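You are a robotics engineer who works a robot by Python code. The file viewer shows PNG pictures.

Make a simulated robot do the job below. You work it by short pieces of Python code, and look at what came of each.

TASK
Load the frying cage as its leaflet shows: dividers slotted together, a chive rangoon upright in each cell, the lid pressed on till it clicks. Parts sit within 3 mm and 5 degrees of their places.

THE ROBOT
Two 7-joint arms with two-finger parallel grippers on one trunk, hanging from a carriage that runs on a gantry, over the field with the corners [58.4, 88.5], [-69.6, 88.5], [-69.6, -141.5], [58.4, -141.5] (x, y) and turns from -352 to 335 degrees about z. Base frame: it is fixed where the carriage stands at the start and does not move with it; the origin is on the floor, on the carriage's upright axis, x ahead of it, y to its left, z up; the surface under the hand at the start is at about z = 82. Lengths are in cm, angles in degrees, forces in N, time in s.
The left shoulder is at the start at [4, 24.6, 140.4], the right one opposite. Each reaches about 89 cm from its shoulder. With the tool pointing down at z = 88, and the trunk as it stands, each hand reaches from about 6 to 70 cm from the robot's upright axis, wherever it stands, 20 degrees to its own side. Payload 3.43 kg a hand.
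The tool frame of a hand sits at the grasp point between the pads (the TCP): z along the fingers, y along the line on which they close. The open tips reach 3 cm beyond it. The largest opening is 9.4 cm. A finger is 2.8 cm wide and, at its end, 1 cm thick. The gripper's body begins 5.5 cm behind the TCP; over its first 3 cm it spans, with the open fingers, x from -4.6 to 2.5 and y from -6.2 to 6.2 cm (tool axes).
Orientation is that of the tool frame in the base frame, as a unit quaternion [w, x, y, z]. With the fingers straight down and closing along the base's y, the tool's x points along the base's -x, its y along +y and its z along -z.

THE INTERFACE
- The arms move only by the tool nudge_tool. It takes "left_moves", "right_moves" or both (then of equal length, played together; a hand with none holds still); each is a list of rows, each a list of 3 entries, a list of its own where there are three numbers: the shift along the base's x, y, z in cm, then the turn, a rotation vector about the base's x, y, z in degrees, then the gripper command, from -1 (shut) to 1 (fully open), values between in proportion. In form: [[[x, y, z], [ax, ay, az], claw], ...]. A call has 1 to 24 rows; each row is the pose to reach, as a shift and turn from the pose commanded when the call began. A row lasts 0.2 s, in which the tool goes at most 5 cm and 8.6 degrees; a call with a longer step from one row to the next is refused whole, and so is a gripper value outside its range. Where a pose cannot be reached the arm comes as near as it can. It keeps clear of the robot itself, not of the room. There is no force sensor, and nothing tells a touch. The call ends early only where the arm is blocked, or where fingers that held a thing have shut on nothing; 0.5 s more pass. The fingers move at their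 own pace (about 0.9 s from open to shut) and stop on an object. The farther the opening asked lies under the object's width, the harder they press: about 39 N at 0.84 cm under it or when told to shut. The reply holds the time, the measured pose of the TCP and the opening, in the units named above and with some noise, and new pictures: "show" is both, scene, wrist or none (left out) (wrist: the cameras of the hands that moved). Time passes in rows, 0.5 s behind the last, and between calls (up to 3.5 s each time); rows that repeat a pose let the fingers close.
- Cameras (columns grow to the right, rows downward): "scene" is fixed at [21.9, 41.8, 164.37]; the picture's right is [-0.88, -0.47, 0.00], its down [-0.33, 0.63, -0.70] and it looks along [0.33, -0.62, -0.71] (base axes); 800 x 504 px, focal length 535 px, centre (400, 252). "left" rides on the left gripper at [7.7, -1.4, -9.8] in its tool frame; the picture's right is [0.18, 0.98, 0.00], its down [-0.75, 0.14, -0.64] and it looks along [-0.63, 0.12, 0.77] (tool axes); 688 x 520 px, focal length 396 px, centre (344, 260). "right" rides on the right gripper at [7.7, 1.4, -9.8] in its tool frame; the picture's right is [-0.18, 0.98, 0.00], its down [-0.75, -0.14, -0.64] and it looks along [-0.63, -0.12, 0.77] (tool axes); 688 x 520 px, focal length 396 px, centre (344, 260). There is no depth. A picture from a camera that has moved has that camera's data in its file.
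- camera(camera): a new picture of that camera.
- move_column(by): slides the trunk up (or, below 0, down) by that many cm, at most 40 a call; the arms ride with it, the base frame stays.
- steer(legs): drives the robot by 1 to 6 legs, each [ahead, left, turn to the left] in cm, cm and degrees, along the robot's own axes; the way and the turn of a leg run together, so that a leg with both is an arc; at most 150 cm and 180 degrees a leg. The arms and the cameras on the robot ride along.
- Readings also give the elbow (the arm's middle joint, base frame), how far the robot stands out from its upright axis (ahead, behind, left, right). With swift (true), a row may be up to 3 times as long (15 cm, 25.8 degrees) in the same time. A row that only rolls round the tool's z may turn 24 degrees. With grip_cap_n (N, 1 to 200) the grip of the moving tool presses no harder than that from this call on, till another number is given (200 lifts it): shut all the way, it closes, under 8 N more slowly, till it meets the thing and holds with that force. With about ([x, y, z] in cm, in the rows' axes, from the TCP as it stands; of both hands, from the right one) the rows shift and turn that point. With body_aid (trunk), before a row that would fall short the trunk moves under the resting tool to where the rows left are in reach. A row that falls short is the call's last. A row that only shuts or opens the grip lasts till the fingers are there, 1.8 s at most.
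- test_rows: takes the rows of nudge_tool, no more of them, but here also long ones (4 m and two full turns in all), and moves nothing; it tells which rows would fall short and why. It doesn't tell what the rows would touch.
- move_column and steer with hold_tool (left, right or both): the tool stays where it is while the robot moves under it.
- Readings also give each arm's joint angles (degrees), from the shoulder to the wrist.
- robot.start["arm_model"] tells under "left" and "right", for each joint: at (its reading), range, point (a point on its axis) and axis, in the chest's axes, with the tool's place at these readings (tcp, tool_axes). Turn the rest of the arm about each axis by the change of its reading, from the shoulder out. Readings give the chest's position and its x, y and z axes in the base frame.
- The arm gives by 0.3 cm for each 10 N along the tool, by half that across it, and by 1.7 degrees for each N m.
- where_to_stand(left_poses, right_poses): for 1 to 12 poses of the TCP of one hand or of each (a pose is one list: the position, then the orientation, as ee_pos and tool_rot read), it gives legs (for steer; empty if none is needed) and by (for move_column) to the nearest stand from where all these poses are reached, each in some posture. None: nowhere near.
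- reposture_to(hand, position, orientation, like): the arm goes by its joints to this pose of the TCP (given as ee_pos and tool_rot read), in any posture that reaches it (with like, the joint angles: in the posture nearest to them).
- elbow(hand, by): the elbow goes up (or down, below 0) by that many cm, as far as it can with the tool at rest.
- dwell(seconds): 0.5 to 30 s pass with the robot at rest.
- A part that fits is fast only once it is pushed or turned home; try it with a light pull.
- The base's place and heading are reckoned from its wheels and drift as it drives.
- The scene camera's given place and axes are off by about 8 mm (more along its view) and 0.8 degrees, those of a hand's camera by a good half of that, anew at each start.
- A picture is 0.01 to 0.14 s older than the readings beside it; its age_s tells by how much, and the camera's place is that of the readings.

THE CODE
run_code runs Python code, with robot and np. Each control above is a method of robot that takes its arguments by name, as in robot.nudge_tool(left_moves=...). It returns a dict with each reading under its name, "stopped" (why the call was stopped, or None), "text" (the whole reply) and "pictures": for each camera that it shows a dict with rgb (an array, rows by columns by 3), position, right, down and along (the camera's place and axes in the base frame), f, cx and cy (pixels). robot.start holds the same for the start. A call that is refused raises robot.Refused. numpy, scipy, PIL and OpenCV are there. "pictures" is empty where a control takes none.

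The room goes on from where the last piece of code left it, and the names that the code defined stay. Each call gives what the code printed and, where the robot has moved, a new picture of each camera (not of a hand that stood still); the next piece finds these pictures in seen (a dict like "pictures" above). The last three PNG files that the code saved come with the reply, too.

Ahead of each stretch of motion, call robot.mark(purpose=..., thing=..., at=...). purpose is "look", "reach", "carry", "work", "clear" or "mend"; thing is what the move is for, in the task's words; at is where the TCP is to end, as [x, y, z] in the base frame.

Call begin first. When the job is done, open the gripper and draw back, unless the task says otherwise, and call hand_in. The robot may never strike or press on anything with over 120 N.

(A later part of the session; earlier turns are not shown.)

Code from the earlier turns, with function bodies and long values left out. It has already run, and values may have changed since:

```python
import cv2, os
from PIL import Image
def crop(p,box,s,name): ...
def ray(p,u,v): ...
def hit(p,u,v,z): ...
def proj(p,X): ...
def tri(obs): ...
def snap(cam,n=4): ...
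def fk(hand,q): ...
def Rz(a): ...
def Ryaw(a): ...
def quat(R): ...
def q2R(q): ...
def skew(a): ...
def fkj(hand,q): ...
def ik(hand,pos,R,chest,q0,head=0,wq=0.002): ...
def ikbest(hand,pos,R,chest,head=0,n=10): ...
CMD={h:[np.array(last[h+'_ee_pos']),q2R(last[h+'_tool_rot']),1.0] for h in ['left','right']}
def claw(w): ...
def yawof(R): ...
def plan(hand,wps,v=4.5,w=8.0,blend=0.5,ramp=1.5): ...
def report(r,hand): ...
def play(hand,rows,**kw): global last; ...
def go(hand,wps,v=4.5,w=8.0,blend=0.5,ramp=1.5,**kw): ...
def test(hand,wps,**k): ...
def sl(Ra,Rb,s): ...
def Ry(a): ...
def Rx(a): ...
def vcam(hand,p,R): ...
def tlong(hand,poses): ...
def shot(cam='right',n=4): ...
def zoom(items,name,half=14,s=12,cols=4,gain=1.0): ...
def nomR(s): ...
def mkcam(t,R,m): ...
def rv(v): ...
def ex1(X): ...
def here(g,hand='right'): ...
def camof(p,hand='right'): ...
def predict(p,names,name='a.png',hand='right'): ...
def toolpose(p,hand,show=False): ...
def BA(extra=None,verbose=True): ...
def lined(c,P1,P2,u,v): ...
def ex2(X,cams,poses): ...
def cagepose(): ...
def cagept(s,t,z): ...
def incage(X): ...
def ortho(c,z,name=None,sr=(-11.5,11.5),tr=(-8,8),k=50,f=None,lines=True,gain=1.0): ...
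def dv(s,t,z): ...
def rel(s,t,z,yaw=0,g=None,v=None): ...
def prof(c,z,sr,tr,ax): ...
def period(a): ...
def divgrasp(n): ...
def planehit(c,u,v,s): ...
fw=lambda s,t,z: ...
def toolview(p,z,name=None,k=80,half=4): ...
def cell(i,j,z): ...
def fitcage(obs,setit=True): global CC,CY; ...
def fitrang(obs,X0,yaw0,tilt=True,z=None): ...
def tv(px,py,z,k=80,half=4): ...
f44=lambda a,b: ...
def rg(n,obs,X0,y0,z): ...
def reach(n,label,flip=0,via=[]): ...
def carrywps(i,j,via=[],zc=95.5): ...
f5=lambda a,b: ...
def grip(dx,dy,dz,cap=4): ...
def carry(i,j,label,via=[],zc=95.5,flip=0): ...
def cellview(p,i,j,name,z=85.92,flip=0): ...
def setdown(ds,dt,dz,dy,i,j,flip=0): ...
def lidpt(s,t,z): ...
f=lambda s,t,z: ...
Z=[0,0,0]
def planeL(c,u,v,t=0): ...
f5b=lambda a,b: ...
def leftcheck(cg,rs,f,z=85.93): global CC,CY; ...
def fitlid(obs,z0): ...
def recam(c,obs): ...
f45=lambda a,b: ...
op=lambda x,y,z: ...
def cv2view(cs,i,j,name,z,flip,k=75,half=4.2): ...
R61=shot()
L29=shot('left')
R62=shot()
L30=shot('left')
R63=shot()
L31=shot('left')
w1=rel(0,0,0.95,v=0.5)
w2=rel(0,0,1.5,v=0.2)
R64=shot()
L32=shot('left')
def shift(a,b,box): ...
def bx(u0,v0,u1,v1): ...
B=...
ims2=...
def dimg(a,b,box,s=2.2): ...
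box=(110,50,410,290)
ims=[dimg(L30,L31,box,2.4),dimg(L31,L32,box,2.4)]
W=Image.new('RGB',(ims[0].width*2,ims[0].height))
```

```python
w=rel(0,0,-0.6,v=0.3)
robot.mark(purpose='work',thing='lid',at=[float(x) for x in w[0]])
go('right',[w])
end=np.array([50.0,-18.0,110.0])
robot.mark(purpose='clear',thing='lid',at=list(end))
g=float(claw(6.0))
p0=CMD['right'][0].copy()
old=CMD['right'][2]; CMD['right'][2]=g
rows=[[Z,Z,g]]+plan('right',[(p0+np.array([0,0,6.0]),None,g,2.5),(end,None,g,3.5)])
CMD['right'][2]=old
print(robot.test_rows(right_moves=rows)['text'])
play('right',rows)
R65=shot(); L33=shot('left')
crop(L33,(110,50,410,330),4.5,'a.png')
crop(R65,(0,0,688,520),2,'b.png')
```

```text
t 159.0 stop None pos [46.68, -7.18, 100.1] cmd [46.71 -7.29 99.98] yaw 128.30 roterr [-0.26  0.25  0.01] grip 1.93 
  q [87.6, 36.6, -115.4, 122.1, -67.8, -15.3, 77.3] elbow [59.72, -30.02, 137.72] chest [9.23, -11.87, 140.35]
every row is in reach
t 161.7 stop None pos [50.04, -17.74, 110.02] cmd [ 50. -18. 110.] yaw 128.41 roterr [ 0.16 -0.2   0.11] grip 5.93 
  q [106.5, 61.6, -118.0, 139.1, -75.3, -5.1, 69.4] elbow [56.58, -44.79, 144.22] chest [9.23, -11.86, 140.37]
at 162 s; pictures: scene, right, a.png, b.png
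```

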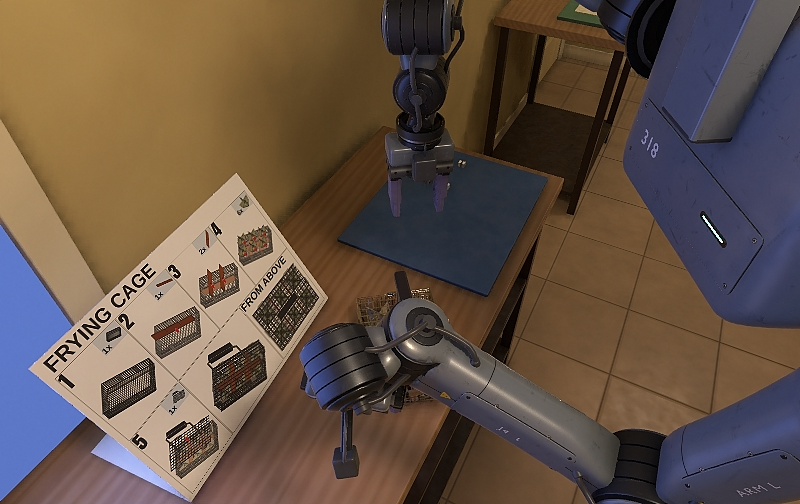

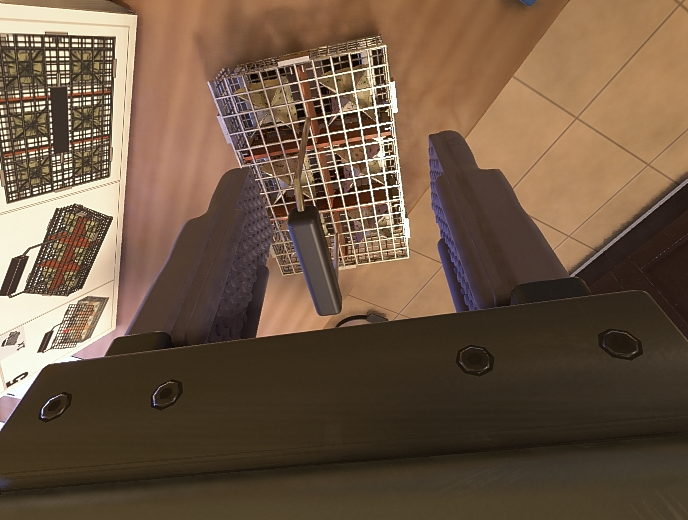

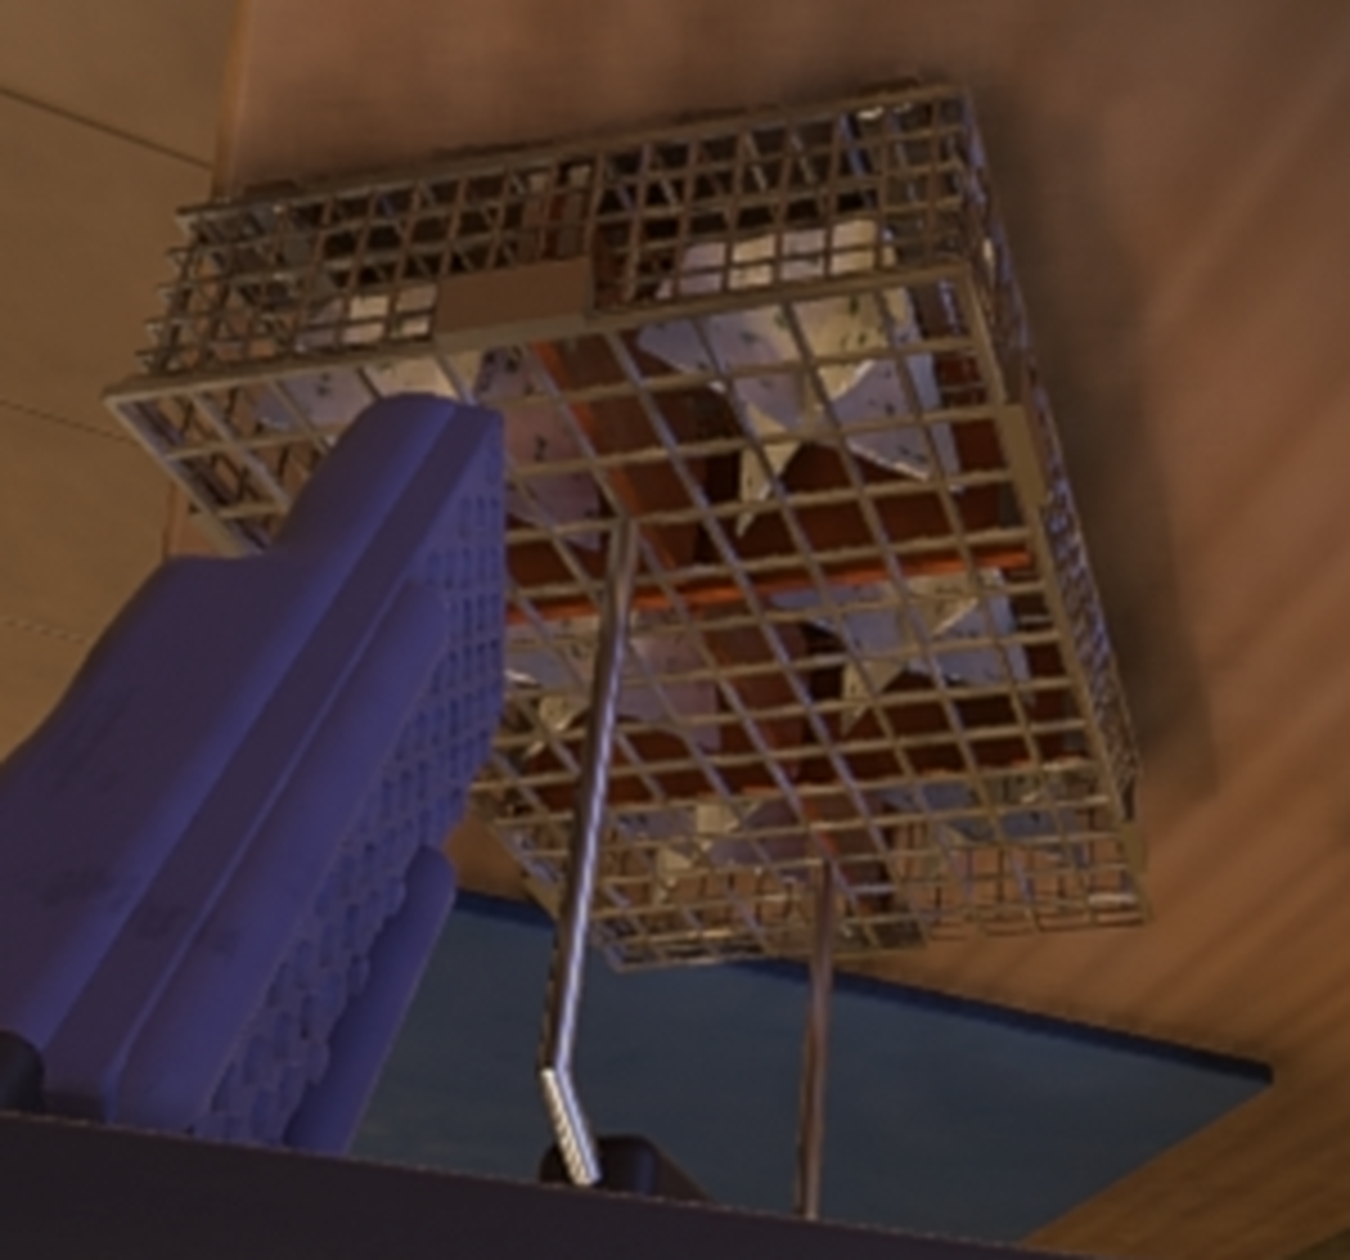

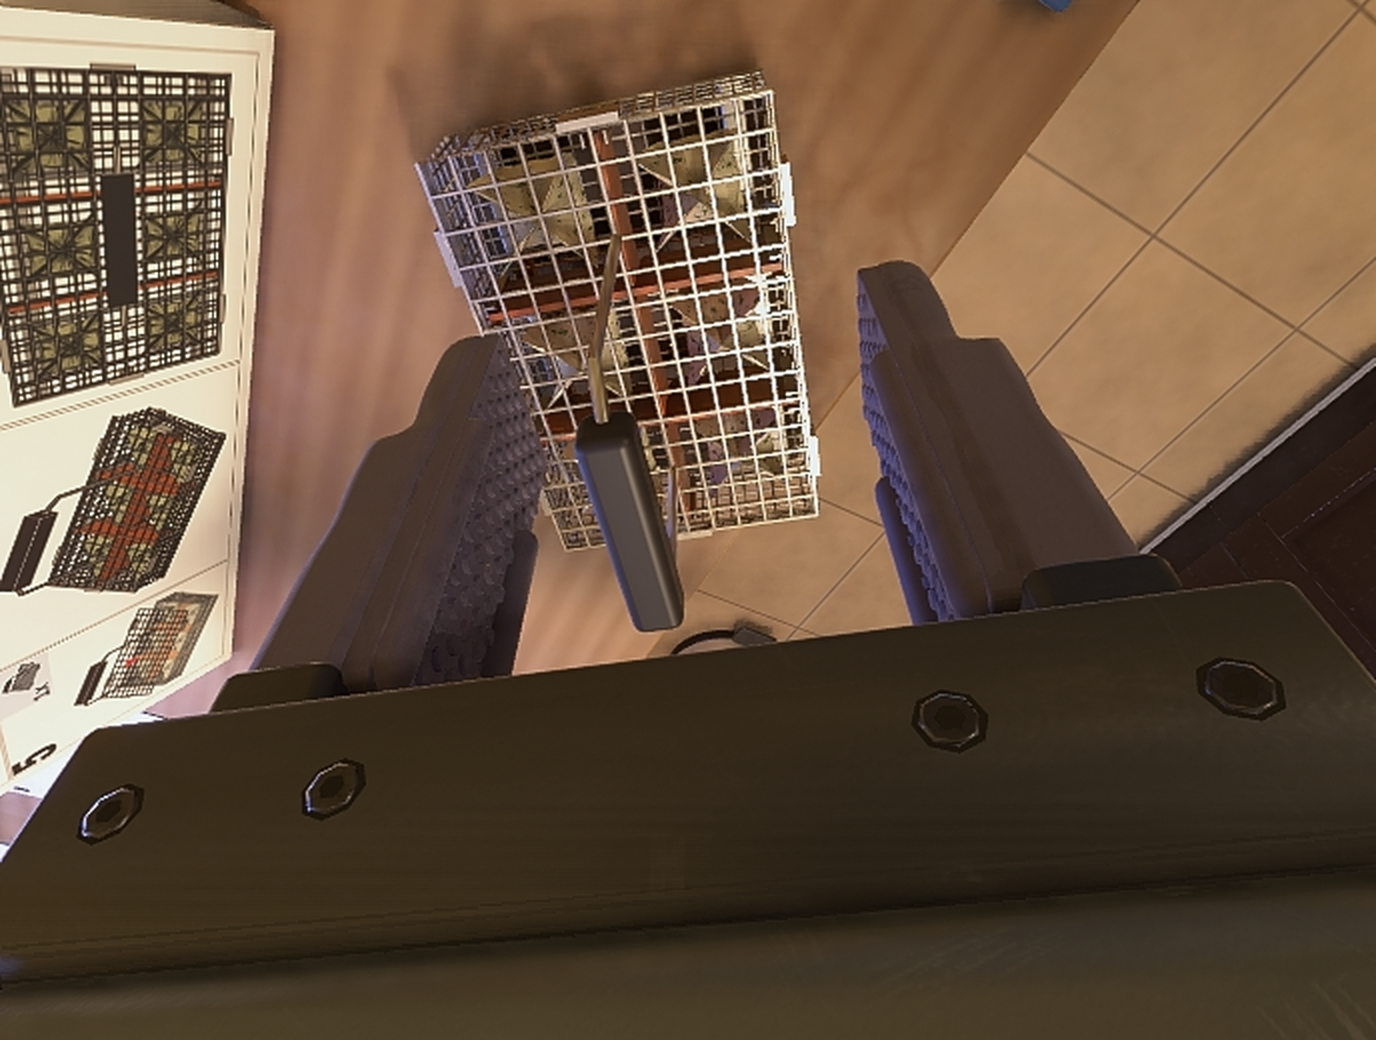

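```python
B.update({'rangoon L':bx(300,290,430,345),'fin':bx(725,405,800,540),'fin2':bx(830,640,900,735)})
for n,b in B.items(): print(n,'29->33',shift(L29,L33,b),'31->33',shift(L31,L33,b))
c=camof(R65)
ortho(c,86.8,'a.png')
crop(R65,(190,20,430,290),5,'b.png')
```

```text
cage bottom R 29->33 (0.125, -0.375, 0.8) 31->33 (0.0, 0.625, 0.8)
cage bottom L 29->33 (0.375, 0.25, 0.84) 31->33 (0.375, 0.75, 0.85)
clip 29->33 (0.25, 0.125, 0.58) 31->33 (0.25, 0.75, 0.95)
lid corner 29->33 (-3.5, 2.5, 0.76) 31->33 (0.625, 0.625, 0.97)
post 29->33 (0.375, -4.0, 0.83) 31->33 (0.25, 0.125, 0.99)
mat corner 29->33 (0.0, 0.125, 0.91) 31->33 (0.0, 0.5, 0.89)
rangoon 29->33 (0.125, -0.125, 0.96) 31->33 (0.0, 0.75, 0.98)
rangoon L 29->33 (0.5, 0.125, 0.91) 31->33 (0.5, 0.625, 0.95)
fin 29->33 (-0.375, 2.375, 0.65) 31->33 (0.125, 0.5, 0.97)
fin2 29->33 (0.75, -0.5, 0.71) 31->33 (0.125, 0.25, 0.97)
at 162 s; pictures: a.png, b.png
```

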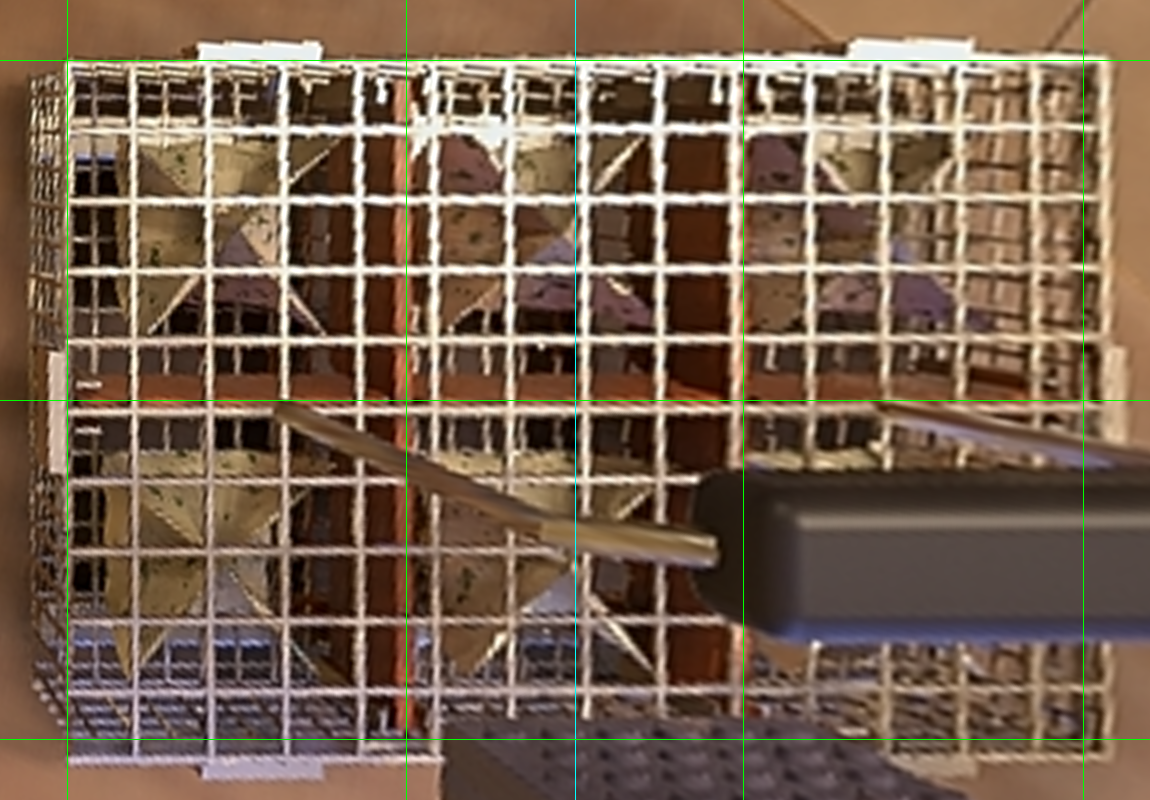

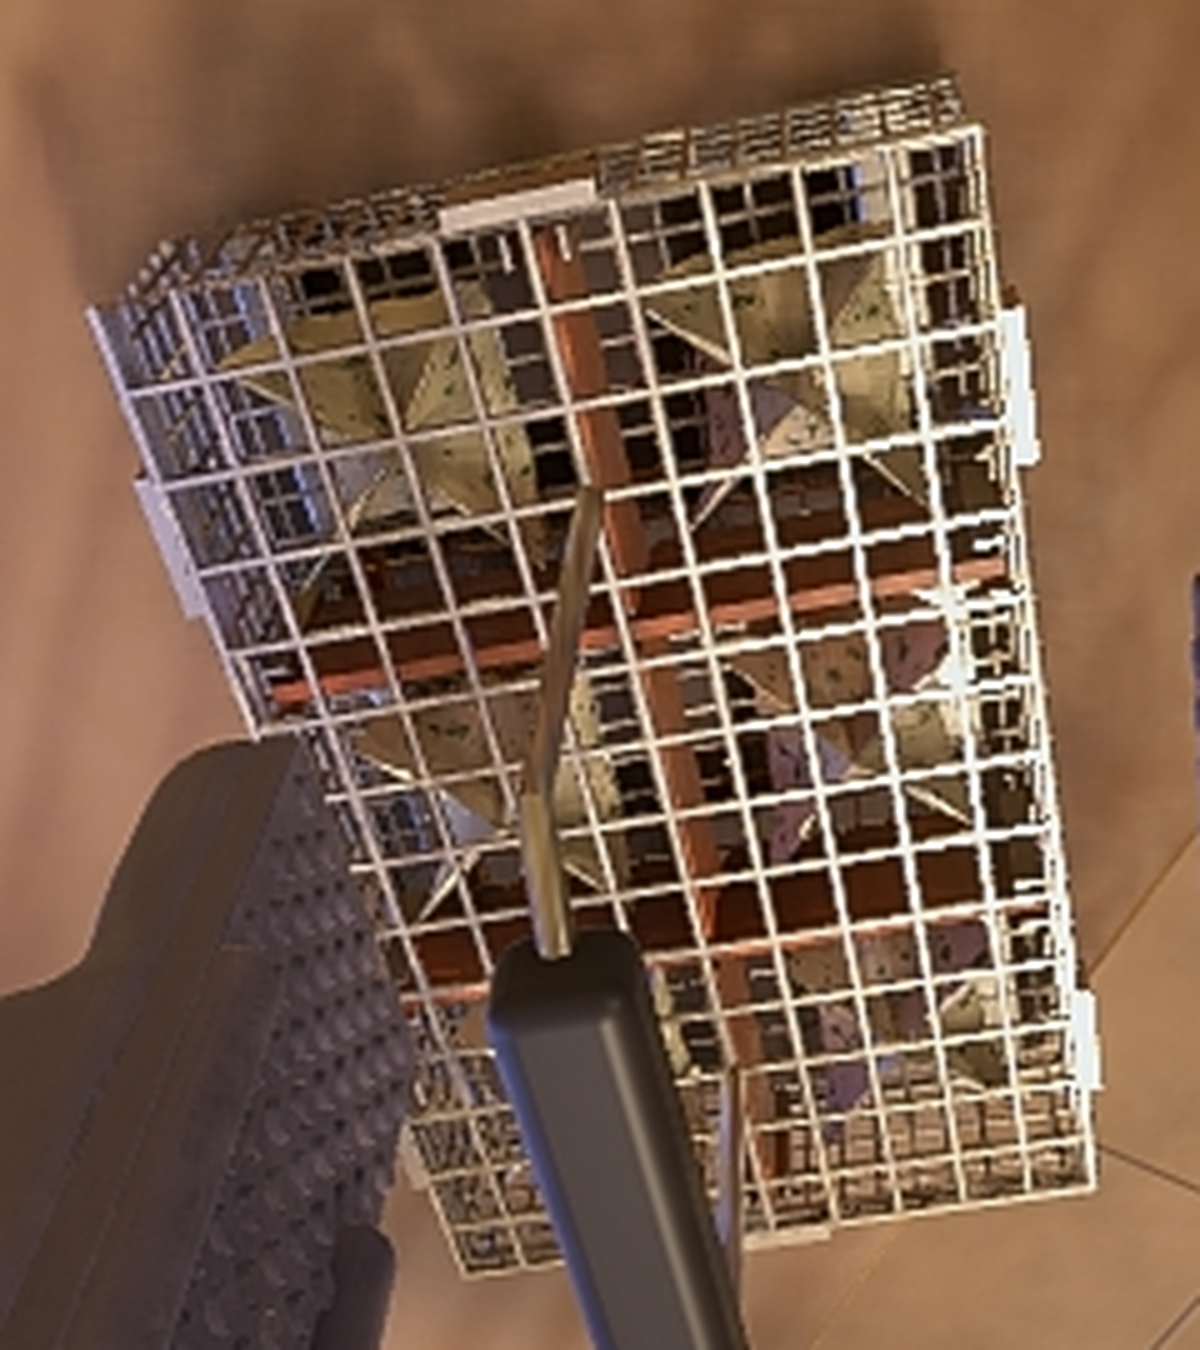

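Request:
hand_in()

```text
Handed in.
```

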